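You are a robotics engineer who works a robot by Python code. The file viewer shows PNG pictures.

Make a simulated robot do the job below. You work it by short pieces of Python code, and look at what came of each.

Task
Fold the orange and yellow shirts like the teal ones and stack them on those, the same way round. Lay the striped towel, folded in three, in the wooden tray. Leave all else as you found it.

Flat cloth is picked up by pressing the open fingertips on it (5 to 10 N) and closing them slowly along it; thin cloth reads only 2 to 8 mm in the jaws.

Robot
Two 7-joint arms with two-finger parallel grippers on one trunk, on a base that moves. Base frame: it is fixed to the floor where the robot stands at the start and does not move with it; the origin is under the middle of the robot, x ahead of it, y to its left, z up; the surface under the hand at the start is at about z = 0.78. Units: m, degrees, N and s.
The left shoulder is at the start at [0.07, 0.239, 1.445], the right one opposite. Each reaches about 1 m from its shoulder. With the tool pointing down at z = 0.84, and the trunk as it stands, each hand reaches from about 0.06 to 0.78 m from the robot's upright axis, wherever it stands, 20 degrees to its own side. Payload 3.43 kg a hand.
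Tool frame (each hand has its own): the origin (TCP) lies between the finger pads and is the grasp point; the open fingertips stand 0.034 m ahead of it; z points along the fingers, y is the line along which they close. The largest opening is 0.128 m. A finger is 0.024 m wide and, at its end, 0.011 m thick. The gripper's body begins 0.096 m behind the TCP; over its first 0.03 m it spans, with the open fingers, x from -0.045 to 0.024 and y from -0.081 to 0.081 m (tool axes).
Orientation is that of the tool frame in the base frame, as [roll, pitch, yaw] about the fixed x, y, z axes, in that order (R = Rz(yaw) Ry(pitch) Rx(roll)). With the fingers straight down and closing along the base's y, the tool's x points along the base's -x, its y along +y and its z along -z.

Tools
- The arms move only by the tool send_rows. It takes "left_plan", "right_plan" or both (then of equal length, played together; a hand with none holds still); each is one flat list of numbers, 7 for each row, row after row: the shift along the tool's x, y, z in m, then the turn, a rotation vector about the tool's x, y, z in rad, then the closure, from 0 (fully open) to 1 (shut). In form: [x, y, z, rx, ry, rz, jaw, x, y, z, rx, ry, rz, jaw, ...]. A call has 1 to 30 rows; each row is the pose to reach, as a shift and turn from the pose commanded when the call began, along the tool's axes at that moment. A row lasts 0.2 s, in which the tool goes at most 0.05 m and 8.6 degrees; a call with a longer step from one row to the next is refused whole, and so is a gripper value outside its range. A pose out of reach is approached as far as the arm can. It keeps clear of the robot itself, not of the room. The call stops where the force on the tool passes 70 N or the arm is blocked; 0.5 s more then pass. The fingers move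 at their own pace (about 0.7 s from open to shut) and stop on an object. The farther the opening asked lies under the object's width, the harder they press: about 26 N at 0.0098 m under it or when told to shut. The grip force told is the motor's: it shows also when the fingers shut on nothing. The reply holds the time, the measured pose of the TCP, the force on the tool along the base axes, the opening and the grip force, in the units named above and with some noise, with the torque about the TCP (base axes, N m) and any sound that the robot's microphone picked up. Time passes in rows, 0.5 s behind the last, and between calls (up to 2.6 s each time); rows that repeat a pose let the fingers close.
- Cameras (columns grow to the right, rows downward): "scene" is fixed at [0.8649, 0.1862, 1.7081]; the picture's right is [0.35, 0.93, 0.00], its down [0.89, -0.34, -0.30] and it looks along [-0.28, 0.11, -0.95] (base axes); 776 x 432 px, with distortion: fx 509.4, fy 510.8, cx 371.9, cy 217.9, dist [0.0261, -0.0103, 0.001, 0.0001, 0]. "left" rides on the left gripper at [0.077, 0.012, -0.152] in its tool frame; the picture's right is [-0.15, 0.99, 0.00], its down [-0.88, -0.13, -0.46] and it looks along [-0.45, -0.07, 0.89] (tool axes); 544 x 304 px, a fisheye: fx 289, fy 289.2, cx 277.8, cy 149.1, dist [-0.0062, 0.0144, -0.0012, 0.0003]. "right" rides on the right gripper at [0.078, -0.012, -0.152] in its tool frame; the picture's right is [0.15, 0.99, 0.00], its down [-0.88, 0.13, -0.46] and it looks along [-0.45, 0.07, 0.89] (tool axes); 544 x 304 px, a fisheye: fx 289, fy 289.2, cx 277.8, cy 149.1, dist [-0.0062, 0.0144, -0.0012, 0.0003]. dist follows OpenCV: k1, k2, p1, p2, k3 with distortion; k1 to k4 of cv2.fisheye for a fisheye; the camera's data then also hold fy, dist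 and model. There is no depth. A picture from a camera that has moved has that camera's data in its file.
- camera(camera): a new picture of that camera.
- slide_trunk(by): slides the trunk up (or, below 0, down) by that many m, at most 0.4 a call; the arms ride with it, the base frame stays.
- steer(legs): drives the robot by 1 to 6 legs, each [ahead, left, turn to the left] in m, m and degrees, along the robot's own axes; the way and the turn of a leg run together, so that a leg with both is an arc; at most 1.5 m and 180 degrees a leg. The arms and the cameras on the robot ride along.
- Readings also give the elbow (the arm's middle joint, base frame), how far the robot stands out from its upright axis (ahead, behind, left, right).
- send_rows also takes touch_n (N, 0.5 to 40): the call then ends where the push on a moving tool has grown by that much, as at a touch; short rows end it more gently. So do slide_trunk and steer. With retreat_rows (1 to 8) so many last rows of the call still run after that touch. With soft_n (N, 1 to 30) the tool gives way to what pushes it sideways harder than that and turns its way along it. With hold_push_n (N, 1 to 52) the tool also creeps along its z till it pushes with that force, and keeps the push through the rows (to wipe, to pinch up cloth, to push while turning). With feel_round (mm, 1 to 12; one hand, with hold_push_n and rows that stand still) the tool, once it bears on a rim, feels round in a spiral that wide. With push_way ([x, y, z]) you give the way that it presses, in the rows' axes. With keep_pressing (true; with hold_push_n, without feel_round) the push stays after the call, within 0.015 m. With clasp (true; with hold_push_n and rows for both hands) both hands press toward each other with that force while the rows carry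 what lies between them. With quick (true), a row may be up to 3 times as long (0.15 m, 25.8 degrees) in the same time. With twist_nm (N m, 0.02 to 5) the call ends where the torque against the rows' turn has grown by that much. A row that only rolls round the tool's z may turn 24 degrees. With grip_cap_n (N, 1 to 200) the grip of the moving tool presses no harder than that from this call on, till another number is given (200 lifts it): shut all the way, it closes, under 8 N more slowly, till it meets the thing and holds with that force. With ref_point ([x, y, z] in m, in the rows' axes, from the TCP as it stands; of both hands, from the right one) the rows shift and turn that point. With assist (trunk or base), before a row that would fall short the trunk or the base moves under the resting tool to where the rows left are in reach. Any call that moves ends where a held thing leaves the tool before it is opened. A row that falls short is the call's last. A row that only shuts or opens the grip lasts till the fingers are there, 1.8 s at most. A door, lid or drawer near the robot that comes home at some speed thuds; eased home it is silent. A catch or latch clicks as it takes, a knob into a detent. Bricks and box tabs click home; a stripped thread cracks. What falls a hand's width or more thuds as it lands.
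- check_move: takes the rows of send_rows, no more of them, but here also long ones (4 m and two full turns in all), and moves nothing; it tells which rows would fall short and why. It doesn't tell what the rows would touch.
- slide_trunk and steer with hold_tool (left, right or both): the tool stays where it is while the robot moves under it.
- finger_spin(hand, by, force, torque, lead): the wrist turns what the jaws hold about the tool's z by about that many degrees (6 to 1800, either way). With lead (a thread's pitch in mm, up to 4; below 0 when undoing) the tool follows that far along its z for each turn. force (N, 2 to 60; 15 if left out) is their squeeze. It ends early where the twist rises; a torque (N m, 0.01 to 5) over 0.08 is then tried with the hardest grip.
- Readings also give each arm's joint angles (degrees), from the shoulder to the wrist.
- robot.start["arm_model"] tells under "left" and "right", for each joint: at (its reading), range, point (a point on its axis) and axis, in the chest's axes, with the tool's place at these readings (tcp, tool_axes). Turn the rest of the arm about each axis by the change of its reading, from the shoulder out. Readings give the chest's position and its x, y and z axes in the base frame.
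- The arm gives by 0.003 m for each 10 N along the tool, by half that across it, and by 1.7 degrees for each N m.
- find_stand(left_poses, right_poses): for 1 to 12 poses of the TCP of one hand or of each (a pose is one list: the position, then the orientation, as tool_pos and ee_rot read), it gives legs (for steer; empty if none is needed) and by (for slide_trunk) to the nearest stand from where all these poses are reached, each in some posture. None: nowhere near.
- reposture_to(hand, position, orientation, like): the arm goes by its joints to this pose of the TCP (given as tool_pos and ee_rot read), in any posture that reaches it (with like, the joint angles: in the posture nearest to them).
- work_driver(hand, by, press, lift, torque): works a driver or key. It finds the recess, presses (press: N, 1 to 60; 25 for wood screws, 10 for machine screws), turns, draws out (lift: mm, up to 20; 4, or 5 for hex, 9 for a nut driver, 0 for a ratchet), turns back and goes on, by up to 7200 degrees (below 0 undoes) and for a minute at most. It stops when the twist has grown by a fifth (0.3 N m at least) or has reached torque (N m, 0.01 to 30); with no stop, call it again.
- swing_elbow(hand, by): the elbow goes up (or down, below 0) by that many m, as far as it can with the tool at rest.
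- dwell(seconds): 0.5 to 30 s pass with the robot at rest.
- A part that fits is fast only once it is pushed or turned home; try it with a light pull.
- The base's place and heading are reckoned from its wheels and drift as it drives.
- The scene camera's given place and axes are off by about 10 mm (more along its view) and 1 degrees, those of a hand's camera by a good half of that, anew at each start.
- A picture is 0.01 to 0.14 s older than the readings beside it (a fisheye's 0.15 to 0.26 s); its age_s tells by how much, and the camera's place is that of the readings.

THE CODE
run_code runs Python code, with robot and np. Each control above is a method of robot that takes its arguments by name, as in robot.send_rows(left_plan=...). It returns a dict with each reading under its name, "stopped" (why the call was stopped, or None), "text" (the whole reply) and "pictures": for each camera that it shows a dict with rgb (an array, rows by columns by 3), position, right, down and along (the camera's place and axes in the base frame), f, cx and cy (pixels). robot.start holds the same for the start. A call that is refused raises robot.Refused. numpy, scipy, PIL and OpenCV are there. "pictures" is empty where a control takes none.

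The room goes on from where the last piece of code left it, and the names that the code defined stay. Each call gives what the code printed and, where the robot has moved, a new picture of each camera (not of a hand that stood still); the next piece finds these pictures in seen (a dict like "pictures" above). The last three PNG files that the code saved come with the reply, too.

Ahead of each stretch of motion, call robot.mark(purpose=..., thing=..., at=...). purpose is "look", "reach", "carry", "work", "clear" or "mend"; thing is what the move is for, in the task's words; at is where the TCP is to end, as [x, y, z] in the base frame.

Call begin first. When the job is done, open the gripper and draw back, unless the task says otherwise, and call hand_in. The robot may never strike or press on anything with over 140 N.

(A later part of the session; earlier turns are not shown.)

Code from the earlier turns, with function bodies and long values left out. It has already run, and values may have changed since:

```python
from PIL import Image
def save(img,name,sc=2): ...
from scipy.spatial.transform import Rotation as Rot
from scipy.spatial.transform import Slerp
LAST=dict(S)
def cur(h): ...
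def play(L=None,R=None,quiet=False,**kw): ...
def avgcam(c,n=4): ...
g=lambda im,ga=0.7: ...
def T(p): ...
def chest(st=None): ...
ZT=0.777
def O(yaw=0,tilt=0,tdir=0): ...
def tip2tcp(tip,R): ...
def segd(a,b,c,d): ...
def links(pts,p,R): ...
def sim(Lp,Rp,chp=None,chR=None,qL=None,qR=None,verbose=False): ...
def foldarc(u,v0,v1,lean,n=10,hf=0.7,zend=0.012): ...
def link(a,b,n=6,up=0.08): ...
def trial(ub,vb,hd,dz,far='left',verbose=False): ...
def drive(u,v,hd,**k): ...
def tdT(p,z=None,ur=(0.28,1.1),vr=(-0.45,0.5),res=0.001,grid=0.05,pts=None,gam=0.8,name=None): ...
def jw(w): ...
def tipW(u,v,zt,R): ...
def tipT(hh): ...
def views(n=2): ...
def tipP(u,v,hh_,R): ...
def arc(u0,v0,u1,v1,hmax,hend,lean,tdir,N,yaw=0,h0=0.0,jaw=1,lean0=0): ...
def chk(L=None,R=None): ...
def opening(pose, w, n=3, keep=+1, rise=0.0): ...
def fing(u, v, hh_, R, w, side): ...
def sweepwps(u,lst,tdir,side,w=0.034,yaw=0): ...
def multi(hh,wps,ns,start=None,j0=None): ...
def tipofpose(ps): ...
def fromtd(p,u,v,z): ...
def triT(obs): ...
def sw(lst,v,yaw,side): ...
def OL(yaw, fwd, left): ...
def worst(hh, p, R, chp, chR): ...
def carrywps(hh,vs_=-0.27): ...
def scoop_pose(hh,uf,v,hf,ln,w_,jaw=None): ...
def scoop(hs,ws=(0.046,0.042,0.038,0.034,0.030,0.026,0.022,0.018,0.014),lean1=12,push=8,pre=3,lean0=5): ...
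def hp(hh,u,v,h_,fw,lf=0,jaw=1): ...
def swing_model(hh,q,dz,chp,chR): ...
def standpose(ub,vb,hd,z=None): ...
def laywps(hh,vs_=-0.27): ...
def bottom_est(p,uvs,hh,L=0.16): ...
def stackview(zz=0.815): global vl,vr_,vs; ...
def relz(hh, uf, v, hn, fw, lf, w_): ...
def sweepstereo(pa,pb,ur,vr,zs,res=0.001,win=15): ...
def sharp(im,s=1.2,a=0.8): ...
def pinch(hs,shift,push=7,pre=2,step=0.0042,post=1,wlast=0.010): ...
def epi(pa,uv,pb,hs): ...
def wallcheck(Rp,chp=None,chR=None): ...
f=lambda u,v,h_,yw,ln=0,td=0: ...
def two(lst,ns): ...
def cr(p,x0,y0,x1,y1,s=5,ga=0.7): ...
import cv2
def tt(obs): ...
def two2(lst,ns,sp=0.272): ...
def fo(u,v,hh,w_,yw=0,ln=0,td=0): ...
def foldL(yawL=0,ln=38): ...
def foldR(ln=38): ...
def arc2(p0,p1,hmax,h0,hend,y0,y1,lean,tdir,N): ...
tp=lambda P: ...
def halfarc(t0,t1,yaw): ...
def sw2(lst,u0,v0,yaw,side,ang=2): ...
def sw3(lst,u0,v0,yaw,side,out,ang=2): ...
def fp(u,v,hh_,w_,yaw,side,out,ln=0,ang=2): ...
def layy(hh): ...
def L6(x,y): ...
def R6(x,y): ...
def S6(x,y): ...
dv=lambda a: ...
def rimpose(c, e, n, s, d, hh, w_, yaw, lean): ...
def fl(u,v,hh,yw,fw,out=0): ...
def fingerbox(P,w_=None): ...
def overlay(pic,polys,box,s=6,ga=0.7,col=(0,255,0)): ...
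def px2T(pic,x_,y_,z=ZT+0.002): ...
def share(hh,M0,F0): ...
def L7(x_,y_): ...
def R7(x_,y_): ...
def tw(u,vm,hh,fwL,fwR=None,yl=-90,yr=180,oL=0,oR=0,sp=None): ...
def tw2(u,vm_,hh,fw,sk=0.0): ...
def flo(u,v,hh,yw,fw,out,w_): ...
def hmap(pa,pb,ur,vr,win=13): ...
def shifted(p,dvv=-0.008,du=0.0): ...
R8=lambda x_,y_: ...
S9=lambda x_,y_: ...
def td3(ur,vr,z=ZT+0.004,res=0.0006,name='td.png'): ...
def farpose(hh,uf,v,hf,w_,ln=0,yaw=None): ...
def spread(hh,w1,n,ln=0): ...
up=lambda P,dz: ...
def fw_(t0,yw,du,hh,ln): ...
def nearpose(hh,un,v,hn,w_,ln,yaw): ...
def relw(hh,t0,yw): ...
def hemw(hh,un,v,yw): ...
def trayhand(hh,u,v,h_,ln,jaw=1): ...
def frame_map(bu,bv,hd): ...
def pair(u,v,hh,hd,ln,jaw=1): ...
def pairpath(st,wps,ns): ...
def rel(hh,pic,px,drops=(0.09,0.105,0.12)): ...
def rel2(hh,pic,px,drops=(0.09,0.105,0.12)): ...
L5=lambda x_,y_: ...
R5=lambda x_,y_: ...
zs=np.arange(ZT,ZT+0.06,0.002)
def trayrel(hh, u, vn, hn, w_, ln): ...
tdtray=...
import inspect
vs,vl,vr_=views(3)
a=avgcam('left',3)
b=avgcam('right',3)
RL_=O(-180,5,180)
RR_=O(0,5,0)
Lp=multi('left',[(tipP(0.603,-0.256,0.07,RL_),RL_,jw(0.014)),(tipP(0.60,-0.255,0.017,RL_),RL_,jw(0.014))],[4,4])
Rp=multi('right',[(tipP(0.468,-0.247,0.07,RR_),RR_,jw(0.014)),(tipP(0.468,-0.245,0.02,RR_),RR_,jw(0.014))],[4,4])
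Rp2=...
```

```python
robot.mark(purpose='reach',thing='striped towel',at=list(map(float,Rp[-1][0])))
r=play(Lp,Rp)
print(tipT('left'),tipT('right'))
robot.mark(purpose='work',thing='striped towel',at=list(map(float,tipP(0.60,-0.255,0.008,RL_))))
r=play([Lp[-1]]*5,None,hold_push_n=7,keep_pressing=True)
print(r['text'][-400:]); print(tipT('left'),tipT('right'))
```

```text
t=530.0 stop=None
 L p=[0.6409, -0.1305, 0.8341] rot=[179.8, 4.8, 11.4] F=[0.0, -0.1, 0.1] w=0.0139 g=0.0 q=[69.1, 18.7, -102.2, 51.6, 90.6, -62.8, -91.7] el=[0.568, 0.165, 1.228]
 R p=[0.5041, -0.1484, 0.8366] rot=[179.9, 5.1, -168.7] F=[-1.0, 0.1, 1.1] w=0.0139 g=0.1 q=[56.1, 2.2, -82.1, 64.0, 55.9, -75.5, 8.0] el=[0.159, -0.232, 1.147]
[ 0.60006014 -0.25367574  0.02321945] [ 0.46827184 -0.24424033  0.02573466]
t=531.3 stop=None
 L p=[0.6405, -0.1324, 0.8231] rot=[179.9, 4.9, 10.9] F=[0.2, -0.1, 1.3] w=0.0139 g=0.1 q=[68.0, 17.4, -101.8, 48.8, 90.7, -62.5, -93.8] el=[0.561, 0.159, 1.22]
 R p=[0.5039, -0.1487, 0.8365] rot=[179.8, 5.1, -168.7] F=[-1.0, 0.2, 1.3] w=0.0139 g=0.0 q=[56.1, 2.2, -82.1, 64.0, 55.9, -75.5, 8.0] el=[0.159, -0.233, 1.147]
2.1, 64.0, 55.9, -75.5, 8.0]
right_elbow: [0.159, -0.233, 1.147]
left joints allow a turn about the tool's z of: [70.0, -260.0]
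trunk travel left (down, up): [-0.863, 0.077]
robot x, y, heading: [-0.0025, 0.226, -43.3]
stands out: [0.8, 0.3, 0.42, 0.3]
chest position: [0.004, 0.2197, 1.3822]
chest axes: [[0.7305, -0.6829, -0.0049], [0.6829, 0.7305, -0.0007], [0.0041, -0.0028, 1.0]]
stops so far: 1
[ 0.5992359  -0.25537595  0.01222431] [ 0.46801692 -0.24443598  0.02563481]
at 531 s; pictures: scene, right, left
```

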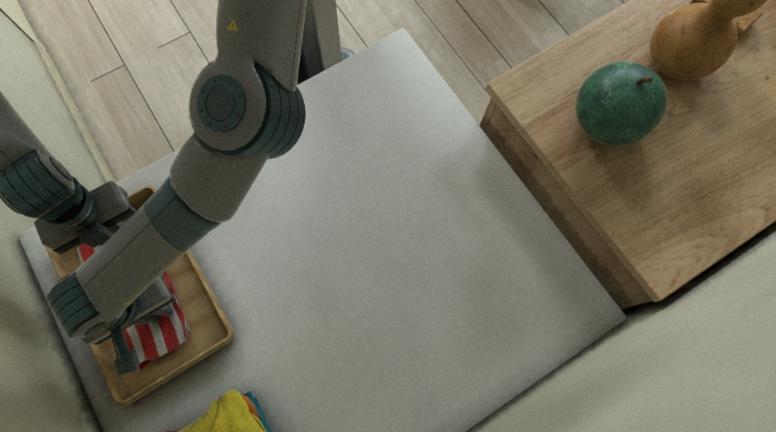

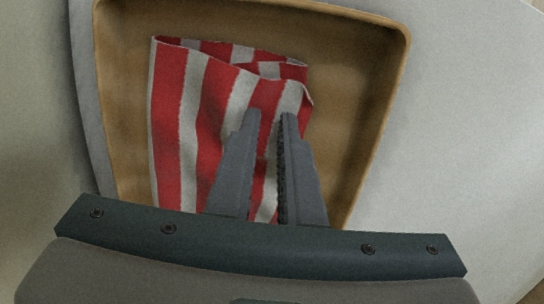

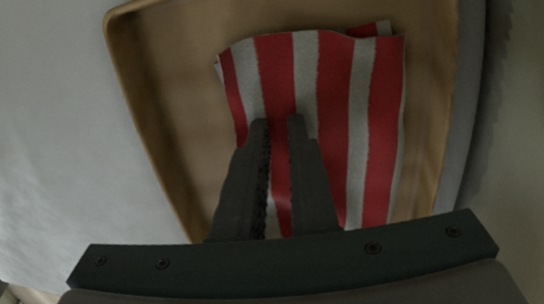

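```python
print(r['text'][:700])
robot.mark(purpose='work',thing='striped towel',at=list(map(float,tipP(0.468,-0.245,0.007,RR_))))
r=play(None,[(tipP(0.468,-0.245,0.014,RR_),RR_,jw(0.014))]+[(tipP(0.468,-0.245,0.012,RR_),RR_,jw(0.014))]*6,hold_push_n=4)
print(tipT('left'),tipT('right'))
a=avgcam('right',2); save(g(a['rgb'],0.8),'r.png',2.5)
```

```text
clock: 531.3
left_tool_pos: [0.6405, -0.1324, 0.8231]
left_ee_rot: [179.9, 4.9, 10.9]
left_ft_force: [0.2, -0.1, 1.3]
left_mean force: [-0.25, -0.04, 1.22]
left_still pressing with: 7
left_moment: [0.0, 0.01, 0.03]
left_gripper_width: 0.0139
left_grip_force: 0.1
left_joint angles: [68.0, 17.4, -101.8, 48.8, 90.7, -62.5, -93.8]
left_elbow: [0.561, 0.159, 1.22]
right_tool_pos: [0.5039, -0.1487, 0.8365]
right_ee_rot: [179.8, 5.1, -168.7]
right_ft_force: [-1.0, 0.2, 1.3]
right_mean force: [-0.94, 0.15, 1.2]
right_moment: [-0.02, -0.17, -0.01]
right_gripper_width: 0.0139
right_grip_force: 0.0
right_joint angles: [56.1, 2.2, -82.1, 64.0, 55.9, -75.5, 8.0]
right_elbow: [0.159, -0.233, 1.147]
left j
t=532.8 stop=None
 L p=[0.6405, -0.1326, 0.8224] rot=[179.9, 4.8, 10.9] F=[0.4, 0.8, 6.4] w=0.0139 g=0.0 q=[67.9, 17.2, -101.7, 48.3, 90.5, -62.5, -93.9] el=[0.56, 0.157, 1.219]
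 R p=[0.504, -0.1489, 0.8294] rot=[179.8, 5.1, -168.7] F=[-0.1, -0.5, 1.3] w=0.0135 g=0.1 q=[55.6, 1.8, -82.1, 62.7, 55.7, -74.7, 7.3] el=[0.16, -0.229, 1.144]
[ 0.59925584 -0.25557249  0.01151929] [ 0.46807579 -0.2446517   0.01853481]
at 533 s; pictures: scene, right, r.png
```

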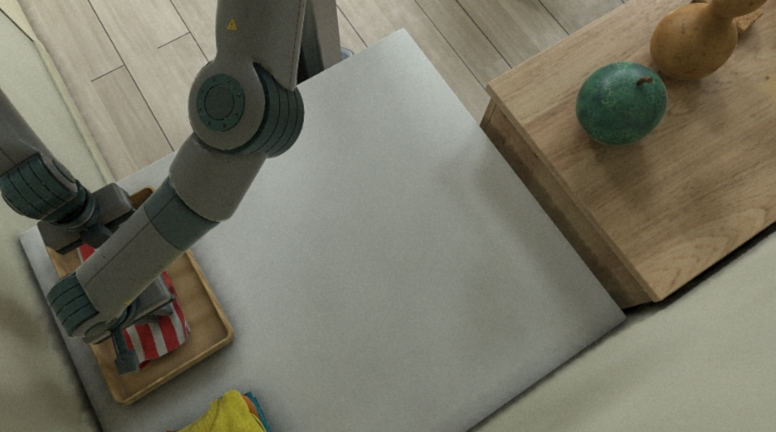

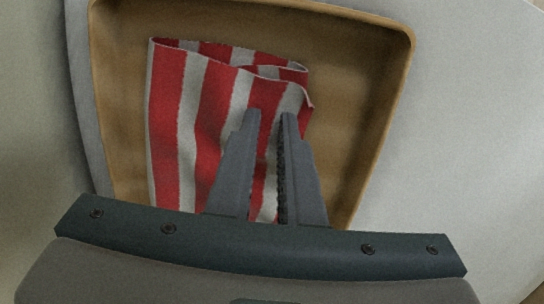

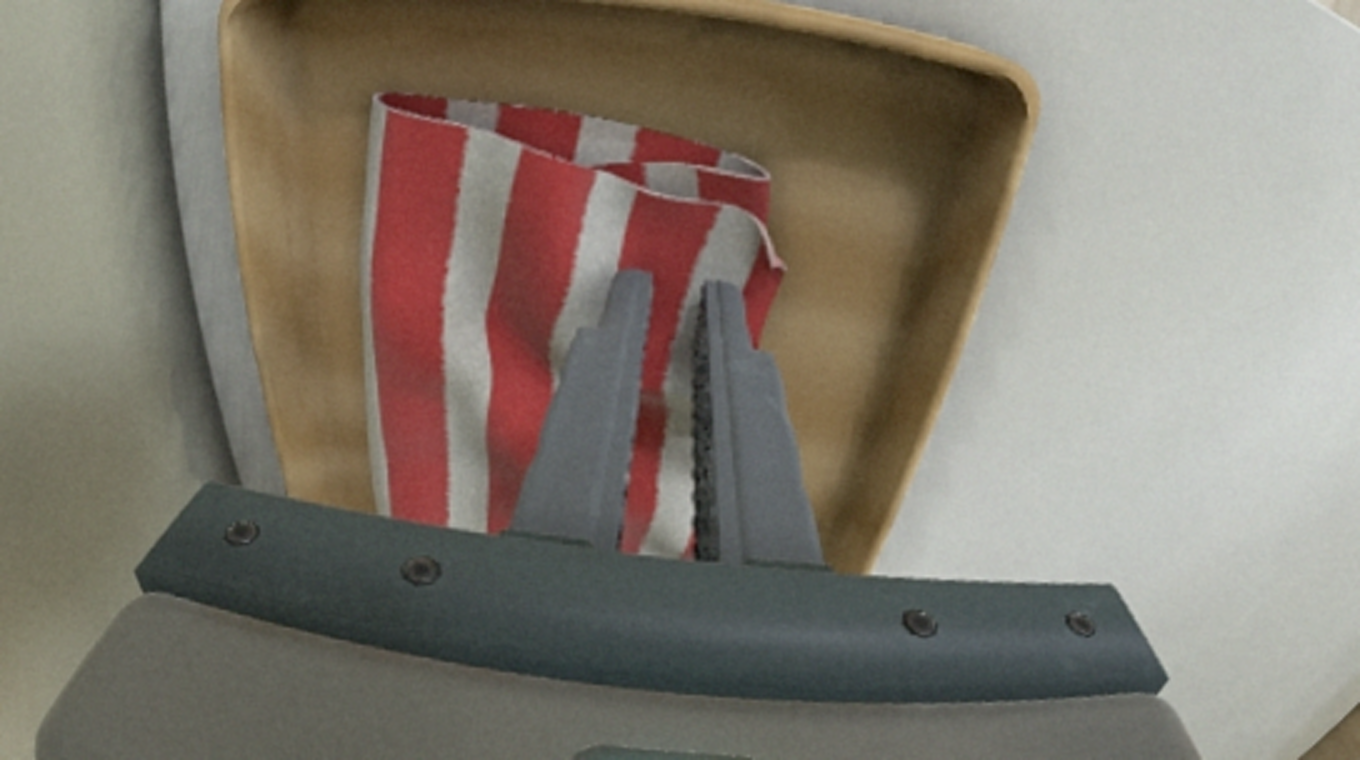

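```python
r=play(None,[(tipP(0.468,-0.245,hh_,RR_),RR_,jw(0.014)) for hh_ in (0.0105,0.008,0.0065,0.0055,0.0045,0.0035)],touch_n=3.5)
print(tipT('left'),tipT('right'))
```

```text
t=534.7 stop=stopped in row 6 (right hand): the force on the tool changed by as much as was asked; the commanded pose now lies on the row's line, as far along as the tool got
 L p=[0.6409, -0.1329, 0.8224] rot=[-179.8, 5.1, 11.1] F=[0.4, 0.8, 8.0] w=0.0139 g=0.1 q=[67.7, 16.8, -101.4, 47.2, 91.1, -63.0, -94.7] el=[0.558, 0.155, 1.218]
 R p=[0.5041, -0.1488, 0.8232] rot=[-179.7, 4.8, -168.7] F=[-0.4, -0.4, 1.7] w=0.0139 g=0.0 q=[55.3, 1.2, -82.4, 61.4, 55.1, -74.4, 7.0] el=[0.162, -0.224, 1.142]
[ 0.59941274 -0.25577634  0.01153481] [ 0.46801607 -0.24486994  0.01231971]
at 535 s; pictures: scene, right
```

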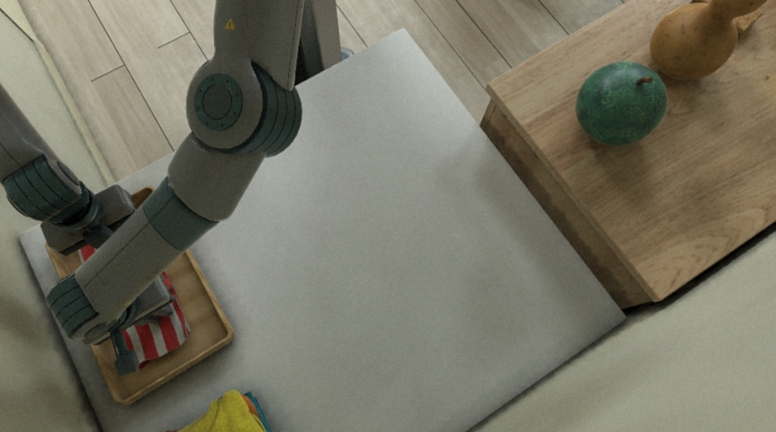

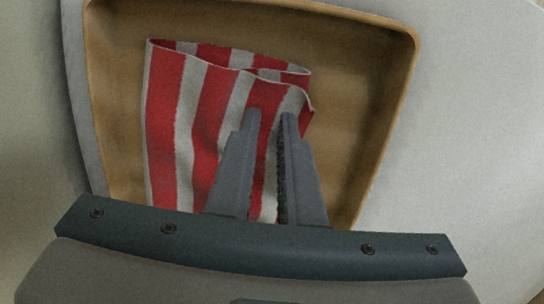

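```python
robot.mark(purpose='work',thing='striped towel',at=list(map(float,tipP(0.447,-0.246,0.0057,RR_))))
r=play(None,[(tipP(0.468-0.021*k/6,-0.245-0.001*k/6,0.0057,RR_),RR_,jw(0.014)) for k in range(0,7)])
print(tipT('left'),tipT('right'))
a=avgcam('right',2); save(g(a['rgb'],0.8),'r.png',2.5)
a=avgcam('left',2); save(g(a['rgb'],0.6),'l.png',2.5)
```

```text
t=536.4 stop=None
 L p=[0.6405, -0.1327, 0.8224] rot=[-179.9, 5.2, 11.1] F=[-0.7, -0.5, 6.9] w=0.0139 g=0.1 q=[67.7, 16.9, -101.3, 47.4, 91.1, -62.9, -94.7] el=[0.559, 0.156, 1.218]
 R p=[0.4849, -0.1541, 0.8233] rot=[179.9, 5.3, -168.7] F=[3.3, 1.5, 4.2] w=0.0139 g=0.4 q=[54.4, 4.7, -82.2, 66.8, 54.6, -74.8, 8.5] el=[0.141, -0.241, 1.136]
[ 0.59900036 -0.25556097  0.01153998] [ 0.44844534 -0.24606766  0.01244541]
at 536 s; pictures: scene, right, r.png, l.png
```

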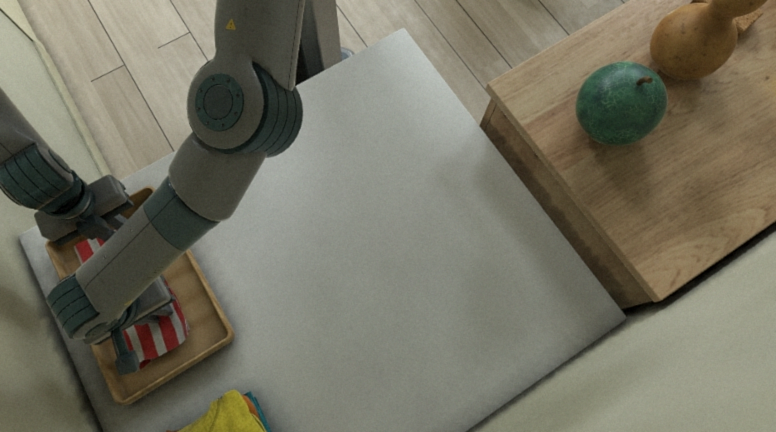

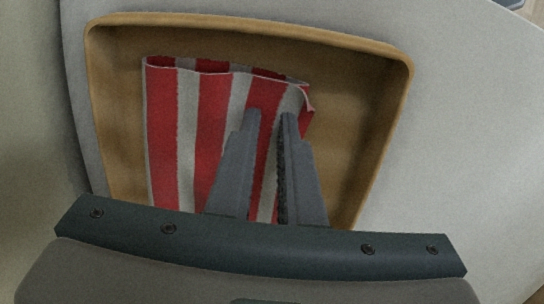

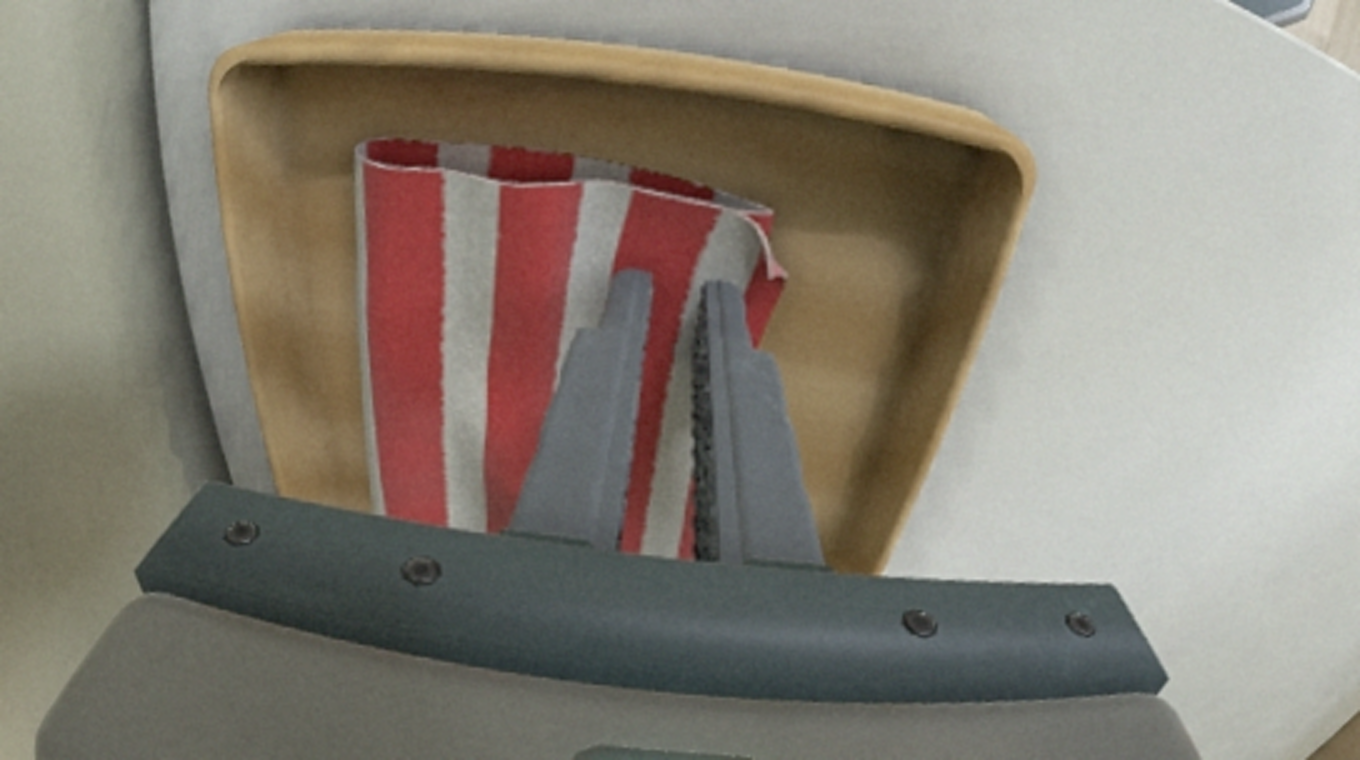

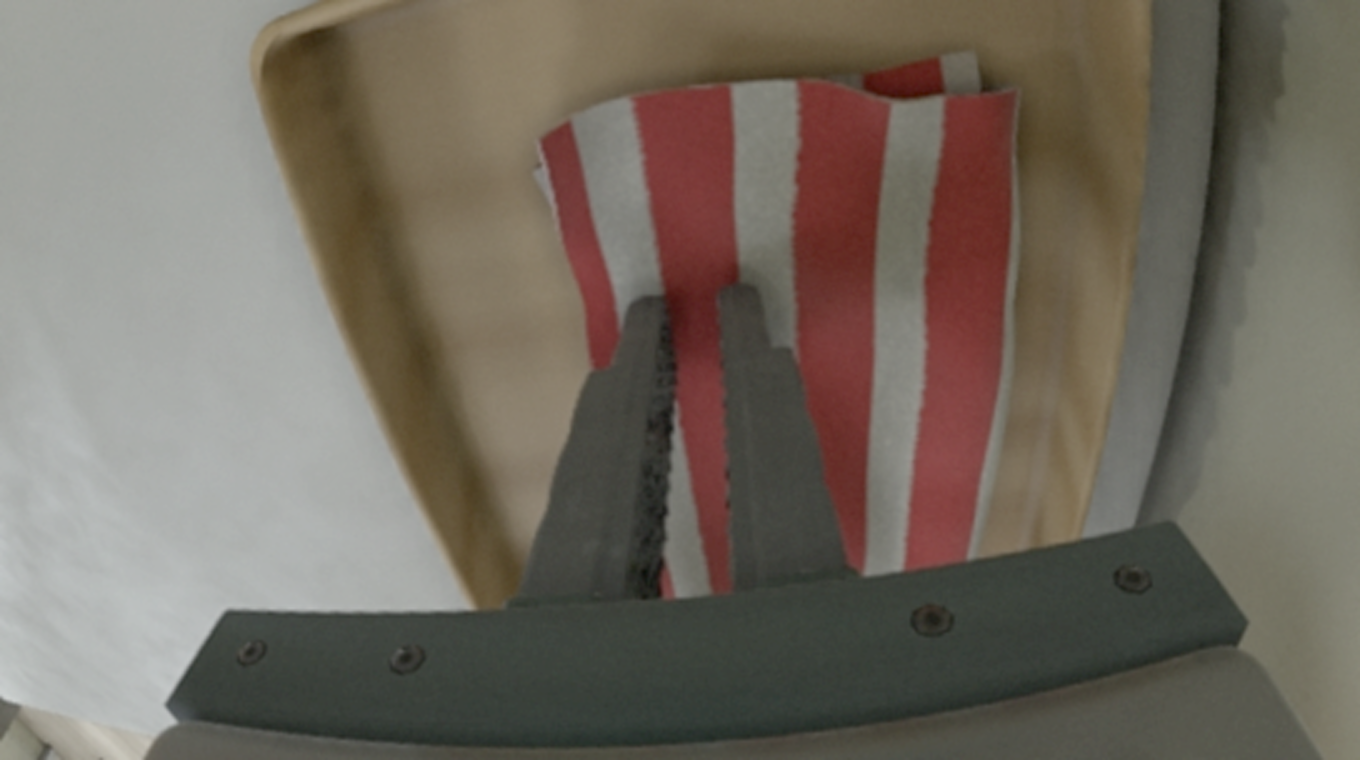

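```python
Lp=multi('left',[(tipP(0.60,-0.255,0.035,RL_),RL_,jw(0.014)),(tipP(0.615,-0.25,0.14,RL_),RL_,0)],[3,5])
Rp=multi('right',[(tipP(0.449,-0.246,0.038,RR_),RR_,jw(0.014)),(tipP(0.46,-0.245,0.14,RR_),RR_,0)],[3,5])
print(sim(Lp,Rp)[0], wallcheck(Rp).min())
robot.mark(purpose='clear',thing='striped towel',at=list(map(float,Rp[-1][0])))
r=play(Lp,Rp)
vs,vl,vr_=views(3)
tdtray(ZT+0.018)
hmap(vl,vr_,(0.40,0.68),(-0.36,-0.19))
```

```text
{'eL': 0.0, 'eR': 0.0, 'gap': 0.076, 'wall': 0.072, 'back': 0.324, 'lim': 27.239, 'body': 0.315} -0.325
t=539.3 stop=None
 L p=[0.6548, -0.1246, 0.9526] rot=[180.0, 5.0, 11.3] F=[-0.4, 0.0, -0.8] w=0.1280 g=0.2 q=[78.7, 25.5, -100.5, 65.3, 92.0, -71.3, -86.1] el=[0.605, 0.197, 1.298]
 R p=[0.4953, -0.1509, 0.954] rot=[-179.7, 4.8, -168.8] F=[0.4, -0.2, 0.5] w=0.1280 g=0.1 q=[62.4, 6.4, -77.5, 79.4, 59.6, -88.4, 14.9] el=[0.155, -0.273, 1.19]
      -190 -200 -210 -220 -230 -240 -250 -260 -270 -280 -290 -300 -310 -320 -330 -340 -350
0.680   17    .    .   15   15    .    .    .    .    9    9    .    .    .    .    .    .
0.670    .    .    .   15   15   13    7    .    .    .    .    .    .    .    .    .    .
0.660    .   -1   -1   17   15   13    7    3    9    7    7    .    .    .    .    .    .
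0.650   -1    1    .   19   15   13    9    7   13   11   13   17    .   15    .    .    .
0.640    1    1    1   23   17   15    9    9   15   13   13   15   15   15   15    .    .
0.630   51    1    1    5   15   15   11   15   15   15   15   15   15   15   13    .    .
0.620   39    .    1   15    9   11   13   21   19   19   19   19   17   17   15    .    .
0.610    1    1    .   17   17   19   17   25   23   23   21   23   23   19   19    .    .
0.600    1    1    .   21   19   13   13   17   15   23   29   35   35    1   -3   -5   -5
0.590   41    .    .   31   19   15   13   13   13   21   17   45   53   -3   -3   -5    3
0.580   43   43   11   17   21   21   21   19   17   21   21   49   23    9   11    .    .
0.570   43    1   17   21   23   23   21   31   31   33   41   33   31   31   23    .    .
0.560    1    1   43   21   23   33   41   31   29   33   53   21   35   33   37    .    .
0.550    1   45   33   33   15   41   43   41   31   27   27   21   45   45   41   33    .
0.540   53    1    1   -1    7    9   31   -1   -1    7   15    3   53   53   53   29    .
0.530    1    1    5    7    7    9   -5   -5   -5   15   17    1   -3   53   47   45    .
0.520    1    1    7   15    9   -1   -1   -5   -5   -5   17   -1   53   53   27   35    .
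0.510    .   45   43   15    9   -3   -5   -5   -5   -5   -5   53   51   51   45   45    .
0.500   43   43   45   19    7   -5   -5   -5   -5   -5   53   53   25   31   53    .    .
0.490   43    .    .    .   -5   -5   -5   -5   -5    5   53   53   17   53   53    .    .
0.480   47    3    .   31   25   -5   -5   -5   -5   53   53   15   53   53   53   51    .
0.470   41    1    .   21   25   29   49   -5   -1   35   25   53   53   47   51   45    .
0.460   39   39    3   15   19   37   39   -5   39   33   25   25   31   35   29   35    .
0.450   37   39    1   11   15   25   29   -5   29   31   29   29   35   31   29   29    .
0.440   37    .    .   13   13   19   21   15   19   23   25   29   31   31   29    .    .
0.430    3    3    .    .   17   13   15   13   13   15   21   23   21    .   21    .    .
0.420    3    3    .    .    .   11    .    .   13    .    .   25    .    .    .    .    .
0.410    1    .    .    .    .    .    .    .    .    .   25    .    .    .    .    .    .
at 539 s; pictures: scene, right, left, td.png
```

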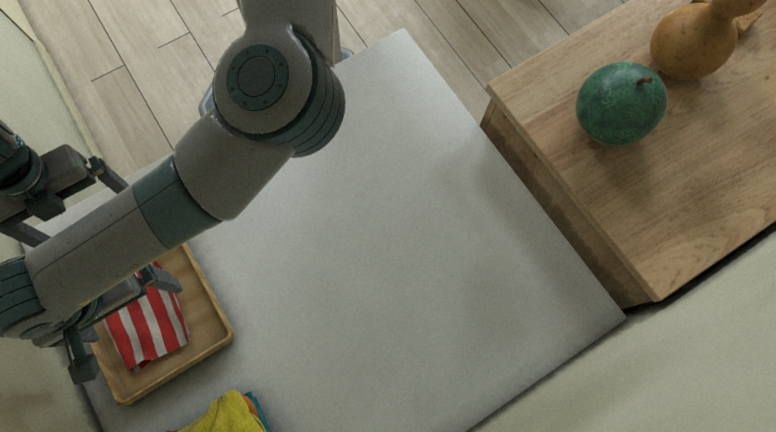

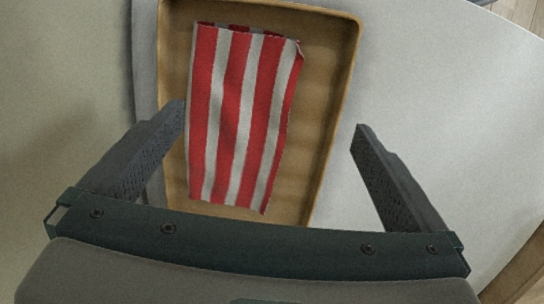

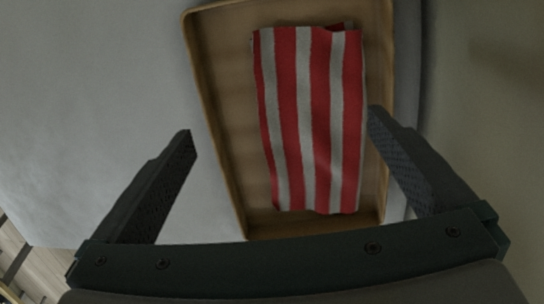

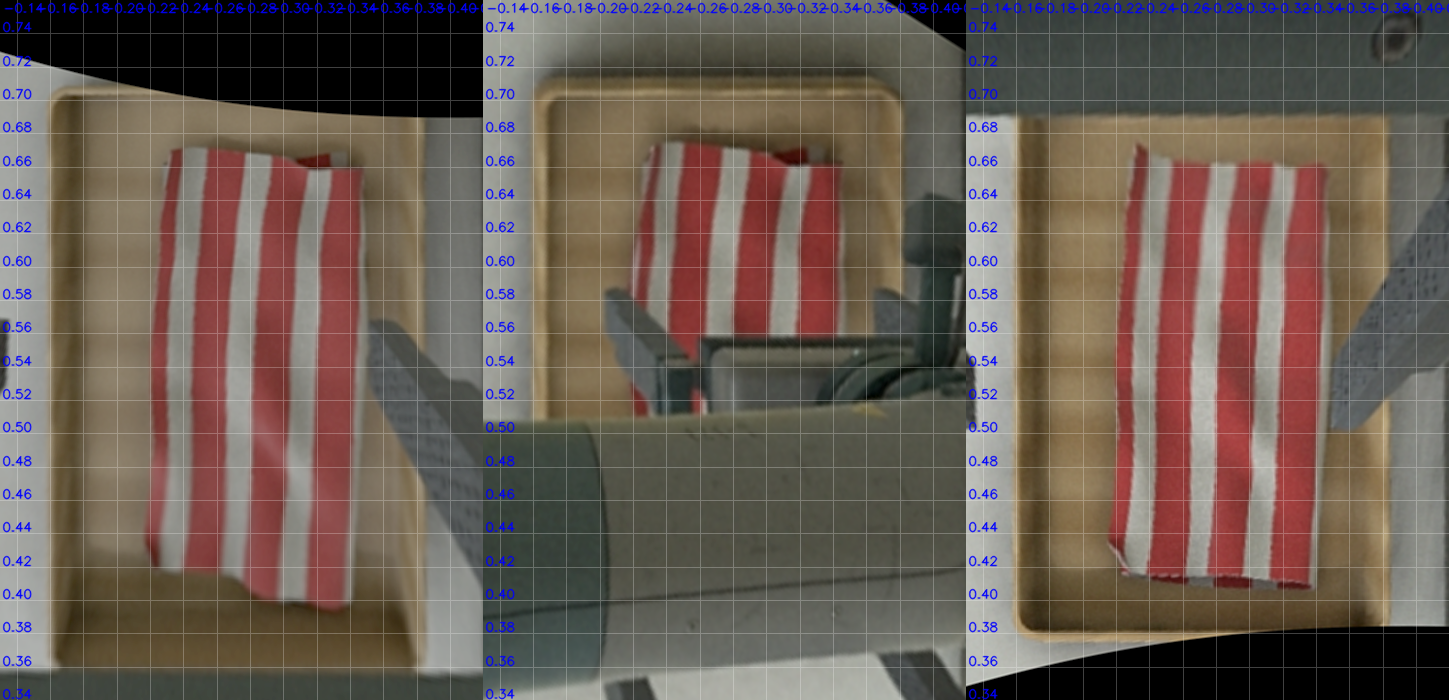

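```python
best=[]
for (ur_,vr2,hr,tl) in [(0.50,-0.08,0.28,35),(0.52,-0.10,0.30,35),(0.48,-0.05,0.28,38),(0.55,-0.08,0.28,35)]:
    Rr=O(-22,tl,-22); Rl=O(-135,5,180)
    Lp=multi('left',[(tipP(0.60,0.22,0.26,Rl),Rl,0)],[16])
    Rp=multi('right',[(tipP(0.465,-0.235,0.165,O(-2,8,-5)),O(-2,8,-5),0),(tipP(ur_,vr2,hr,Rr),Rr,0)],[3,13])
    print(ur_,vr2,hr,tl,sim(Lp,Rp)[0], wallcheck(Rp))
```

```text
0.5 -0.08 0.28 35 {'eL': 0.0, 'eR': 0.0, 'gap': 0.081, 'wall': 0.063, 'back': 0.294, 'lim': 8.828, 'body': 0.218} [-0.329 -0.332 -0.334 -0.337 -0.34  -0.342 -0.343 -0.343 -0.342 -0.34
 -0.337 -0.333 -0.327 -0.32  -0.311 -0.3  ]
0.52 -0.1 0.3 35 {'eL': 0.0, 'eR': 0.0, 'gap': 0.081, 'wall': 0.063, 'back': 0.294, 'lim': 8.828, 'body': 0.243} [-0.329 -0.332 -0.334 -0.337 -0.34  -0.341 -0.342 -0.342 -0.341 -0.34
 -0.337 -0.333 -0.328 -0.322 -0.314 -0.304]
0.48 -0.05 0.28 38 {'eL': 0.0, 'eR': 0.0, 'gap': 0.081, 'wall': 0.063, 'back': 0.294, 'lim': 8.828, 'body': 0.174} [-0.329 -0.332 -0.334 -0.338 -0.341 -0.343 -0.344 -0.344 -0.343 -0.341
 -0.338 -0.333 -0.325 -0.316 -0.304 -0.289]
0.55 -0.08 0.28 35 {'eL': 0.0, 'eR': 0.0, 'gap': 0.082, 'wall': 0.065, 'back': 0.294, 'lim': 8.828, 'body': 0.247} [-0.33  -0.332 -0.334 -0.337 -0.339 -0.34  -0.339 -0.338 -0.336 -0.332
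 -0.328 -0.321 -0.314 -0.304 -0.293 -0.279]
at 539 s; pictures: none, as the robot has not moved
```

```python
Rl=O(-135,5,180)
for wp1,wp2,tl,yw in [((0.485,-0.17,0.155),(0.56,-0.04,0.27),35,-30),((0.49,-0.15,0.16),(0.57,-0.03,0.26),35,-30),((0.49,-0.17,0.155),(0.56,-0.04,0.27),35,-15)]:
    Rr=O(yw,tl,yw); R1=O(yw/4,10,yw/4)
    Lp=multi('left',[(tipP(0.62,-0.08,0.17,O(-168,5,180)),O(-168,5,180),0),(tipP(0.58,0.26,0.26,Rl),Rl,0)],[5,10])
    Rp=multi('right',[(tipP(*wp1,R1),R1,0),(tipP(*wp2,Rr),Rr,0)],[6,9])
    print(wp1,wp2,sim(Lp,Rp)[0], wallcheck(Rp))
```

```text
(0.485, -0.17, 0.155) (0.56, -0.04, 0.27) {'eL': 0.0, 'eR': 0.0, 'gap': 0.081, 'wall': 0.075, 'back': 0.294, 'lim': 4.282, 'body': 0.227} [-0.325 -0.323 -0.32  -0.318 -0.314 -0.31  -0.308 -0.304 -0.299 -0.293
 -0.285 -0.275 -0.263 -0.249 -0.234]
(0.49, -0.15, 0.16) (0.57, -0.03, 0.26) {'eL': 0.0, 'eR': 0.0, 'gap': 0.073, 'wall': 0.077, 'back': 0.294, 'lim': 4.282, 'body': 0.224} [-0.324 -0.32  -0.317 -0.312 -0.308 -0.302 -0.299 -0.294 -0.287 -0.28
 -0.271 -0.26  -0.249 -0.236 -0.221]
(0.49, -0.17, 0.155) (0.56, -0.04, 0.27) {'eL': 0.0, 'eR': 0.0, 'gap': 0.08, 'wall': 0.076, 'back': 0.294, 'lim': 4.282, 'body': 0.237} [-0.324 -0.322 -0.319 -0.316 -0.312 -0.309 -0.307 -0.306 -0.303 -0.299
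 -0.295 -0.289 -0.282 -0.274 -0.264]
at 539 s; pictures: none, as the robot has not moved
```

```python
Rr=O(-28,35,-28); R1=O(-7,10,-7)
Rp=multi('right',[(tipP(0.485,-0.17,0.155,R1),R1,0),(tipP(0.56,-0.04,0.27,Rr),Rr,0)],[6,9])
Rl=O(-150,15,0); Rm=O(-170,3,0)
Lp=multi('left',[(tipP(0.63,-0.08,0.17,Rm),Rm,0),(tipP(0.60,0.26,0.26,Rl),Rl,0)],[5,10])
s_=sim(Lp,Rp)[0]; print(s_, wallcheck(Rp).min())
if s_['gap']>0.05 and s_['lim']>8 and s_['eL']<0.002 and s_['eR']<0.002:
    robot.mark(purpose='clear',thing='striped towel',at=list(map(float,Rp[-1][0])))
    r=play(Lp,Rp)
    a=avgcam('right',3); save(g(a['rgb'],0.8),'r.png',2.5)
    c=avgcam('scene',3); save(g(c['rgb'],0.8),'s.png',2)
```

```text
{'eL': 0.057, 'eR': 0.0, 'gap': 0.074, 'wall': 0.075, 'back': 0.294, 'lim': 1.0, 'body': 0.228} -0.325
at 539 s; pictures: none, as the robot has not moved
```

```python
for yw,tl,td_,uv in [(-180,10,-90,(0.62,0.22)),(-170,15,-90,(0.62,0.22)),(-150,15,-90,(0.62,0.22)),(-135,15,-120,(0.62,0.22)),(-120,15,-90,(0.62,0.22)),(-150,15,180,(0.62,0.22)),(-110,15,-110,(0.6,0.24))]:
    Rl=O(yw,tl,td_); Rm=Slerp([0,1],Rot.concatenate([cur('left')[1],Rl]))(0.33)
    Lp=multi('left',[(tipP(0.63,-0.09,0.165,Rm),Rm,0),(tipP(uv[0],uv[1],0.23,Rl),Rl,0)],[5,10])
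    s_,q_=sim(Lp,Rp); print(yw,tl,td_,s_,np.round(q_['left']))
```

```text
-180 10 -90 {'eL': 0.0, 'eR': 0.0, 'gap': 0.083, 'wall': 0.075, 'back': 0.295, 'lim': 8.348, 'body': 0.228} [  84.  101. -106.  136.   75.  -64.  -89.]
-170 15 -90 {'eL': 0.0, 'eR': 0.0, 'gap': 0.084, 'wall': 0.075, 'back': 0.295, 'lim': 8.37, 'body': 0.228} [  81.  104. -105.  136.   75.  -57.  -82.]
-150 15 -90 {'eL': 0.0, 'eR': 0.0, 'gap': 0.084, 'wall': 0.075, 'back': 0.296, 'lim': 8.374, 'body': 0.228} [  80.  104. -105.  136.   75.  -57.  -62.]
-135 15 -120 {'eL': 0.0, 'eR': 0.0, 'gap': 0.085, 'wall': 0.075, 'back': 0.296, 'lim': 10.759, 'body': 0.228} [  80.  102. -102.  130.   87.  -60.  -55.]
-120 15 -90 {'eL': 0.0, 'eR': 0.0, 'gap': 0.085, 'wall': 0.075, 'back': 0.296, 'lim': 8.38, 'body': 0.228} [  79.  104. -104.  136.   75.  -56.  -32.]
-150 15 180 {'eL': 0.0, 'eR': 0.0, 'gap': 0.085, 'wall': 0.075, 'back': 0.291, 'lim': 10.759, 'body': 0.228} [  84.   92. -103.  122.   95.  -75.  -68.]
-110 15 -110 {'eL': 0.0, 'eR': 0.0, 'gap': 0.086, 'wall': 0.075, 'back': 0.296, 'lim': 9.012, 'body': 0.228} [  79.  106. -103.  135.   82.  -57.  -28.]
at 539 s; pictures: none, as the robot has not moved
```

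```python
Rl=O(-145,10,-120); Rm=Slerp([0,1],Rot.concatenate([cur('left')[1],Rl]))(0.33)
Lp=multi('left',[(tipP(0.66,-0.10,0.17,Rm),Rm,0),(tipP(0.72,0.21,0.22,Rl),Rl,0)],[5,10])
s_,q_=sim(Lp,Rp); print(s_,np.round(q_['left']),np.round(q_['right']))
if s_['gap']>0.05 and s_['lim']>8 and s_['eL']<0.002 and s_['eR']<0.002:
    robot.mark(purpose='clear',thing='striped towel',at=list(map(float,Rp[-1][0])))
    r=play(Lp,Rp)
    a=avgcam('right',3); save(g(a['rgb'],0.8),'r.png',2.5)
    c=avgcam('scene',3); save(g(c['rgb'],0.8),'s.png',2)
```

```text
{'eL': 0.0, 'eR': 0.0, 'gap': 0.09, 'wall': 0.075, 'back': 0.234, 'lim': 10.759, 'body': 0.228} [  83.   94. -102.  113.   91.  -65.  -73.] [  59.  -12.  -80.  100.   27. -100.   69.]
t=542.8 stop=None
 L p=[0.6661, 0.3526, 1.0371] rot=[175.3, 8.9, 45.7] F=[0.8, 0.2, -0.3] w=0.1280 g=0.1 q=[81.7, 94.5, -100.4, 114.6, 89.8, -65.4, -72.2] el=[0.505, 0.666, 1.376]
 R p=[0.5375, 0.0756, 1.0813] rot=[179.8, 34.8, 163.4] F=[0.6, 0.3, 2.7] w=0.1280 g=0.0 q=[59.0, -11.5, -79.8, 101.5, 26.9, -100.0, 69.1] el=[0.227, -0.157, 1.174]
at 543 s; pictures: scene, right, left, r.png, s.png
```

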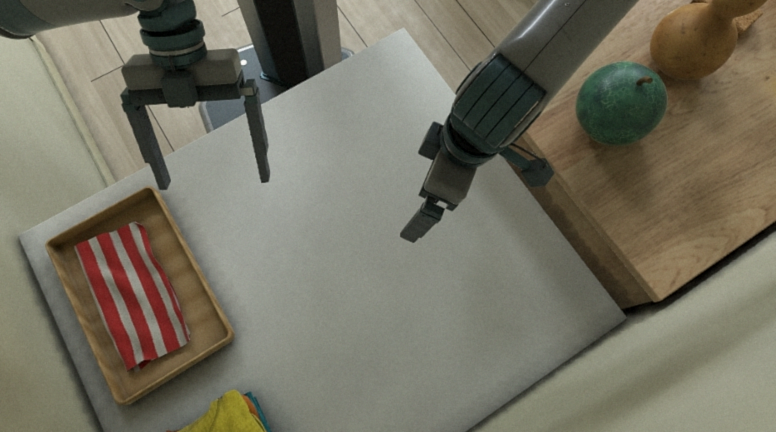

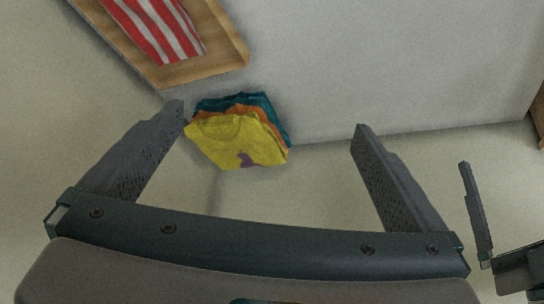

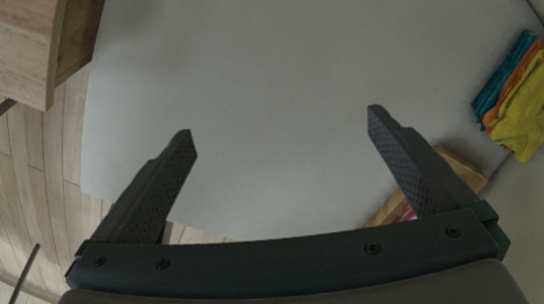

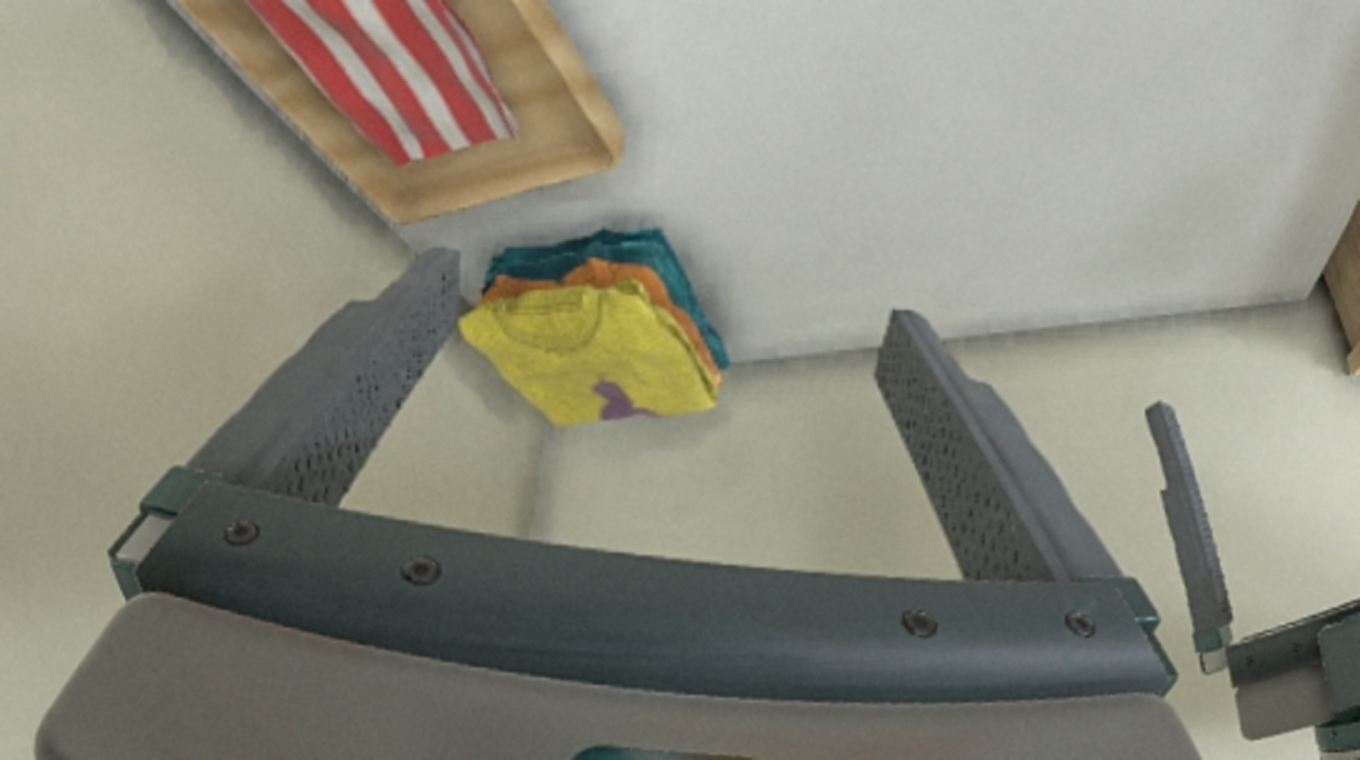

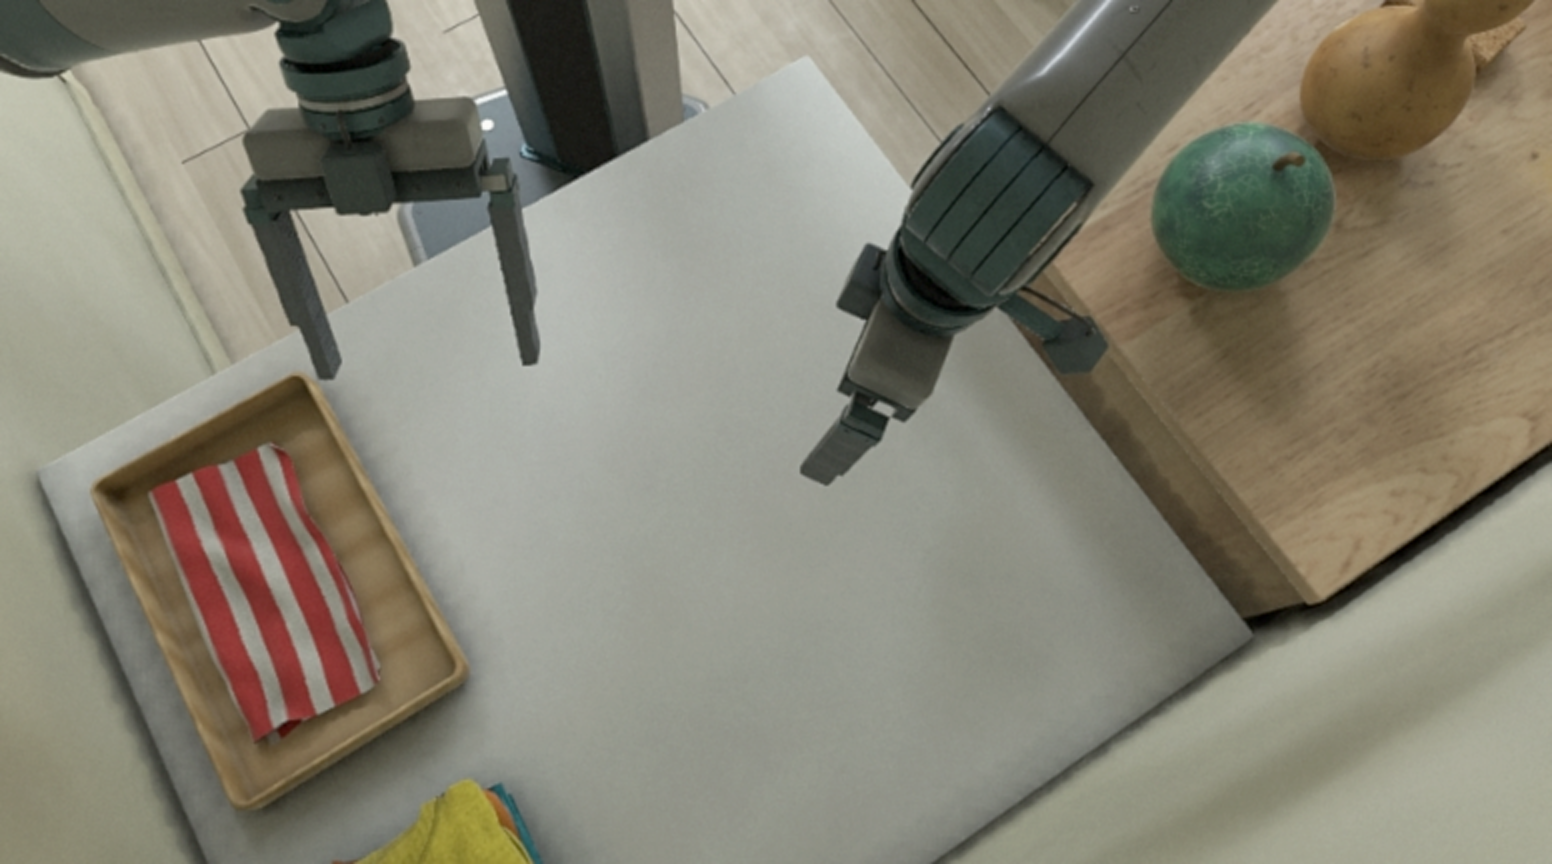

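```python
s0=robot.start['pictures']['scene']['rgb']; s1=avgcam('scene',3)['rgb']
Image.fromarray(np.vstack([np.hstack([s0,s1]),np.hstack([((s0.astype(int)+s1)//2).astype(np.uint8),np.clip(np.abs(s0.astype(int)-s1)*3,0,255).astype(np.uint8)])])).save('cmp.png')
a=avgcam('right',4); b=avgcam('left',4)
A_=cv2.rotate(cv2.resize(g(a['rgb'],0.75)[75:190,165:310],None,fx=5,fy=5,interpolation=cv2.INTER_CUBIC),cv2.ROTATE_180)
B_=cv2.resize(g(b['rgb'],0.6)[20:170,440:544],None,fx=575/150,fy=575/150,interpolation=cv2.INTER_CUBIC)
Image.fromarray(np.hstack([A_,B_[:575]])).save('stack.png')
```

```text
at 543 s; pictures: cmp.png, stack.png
```

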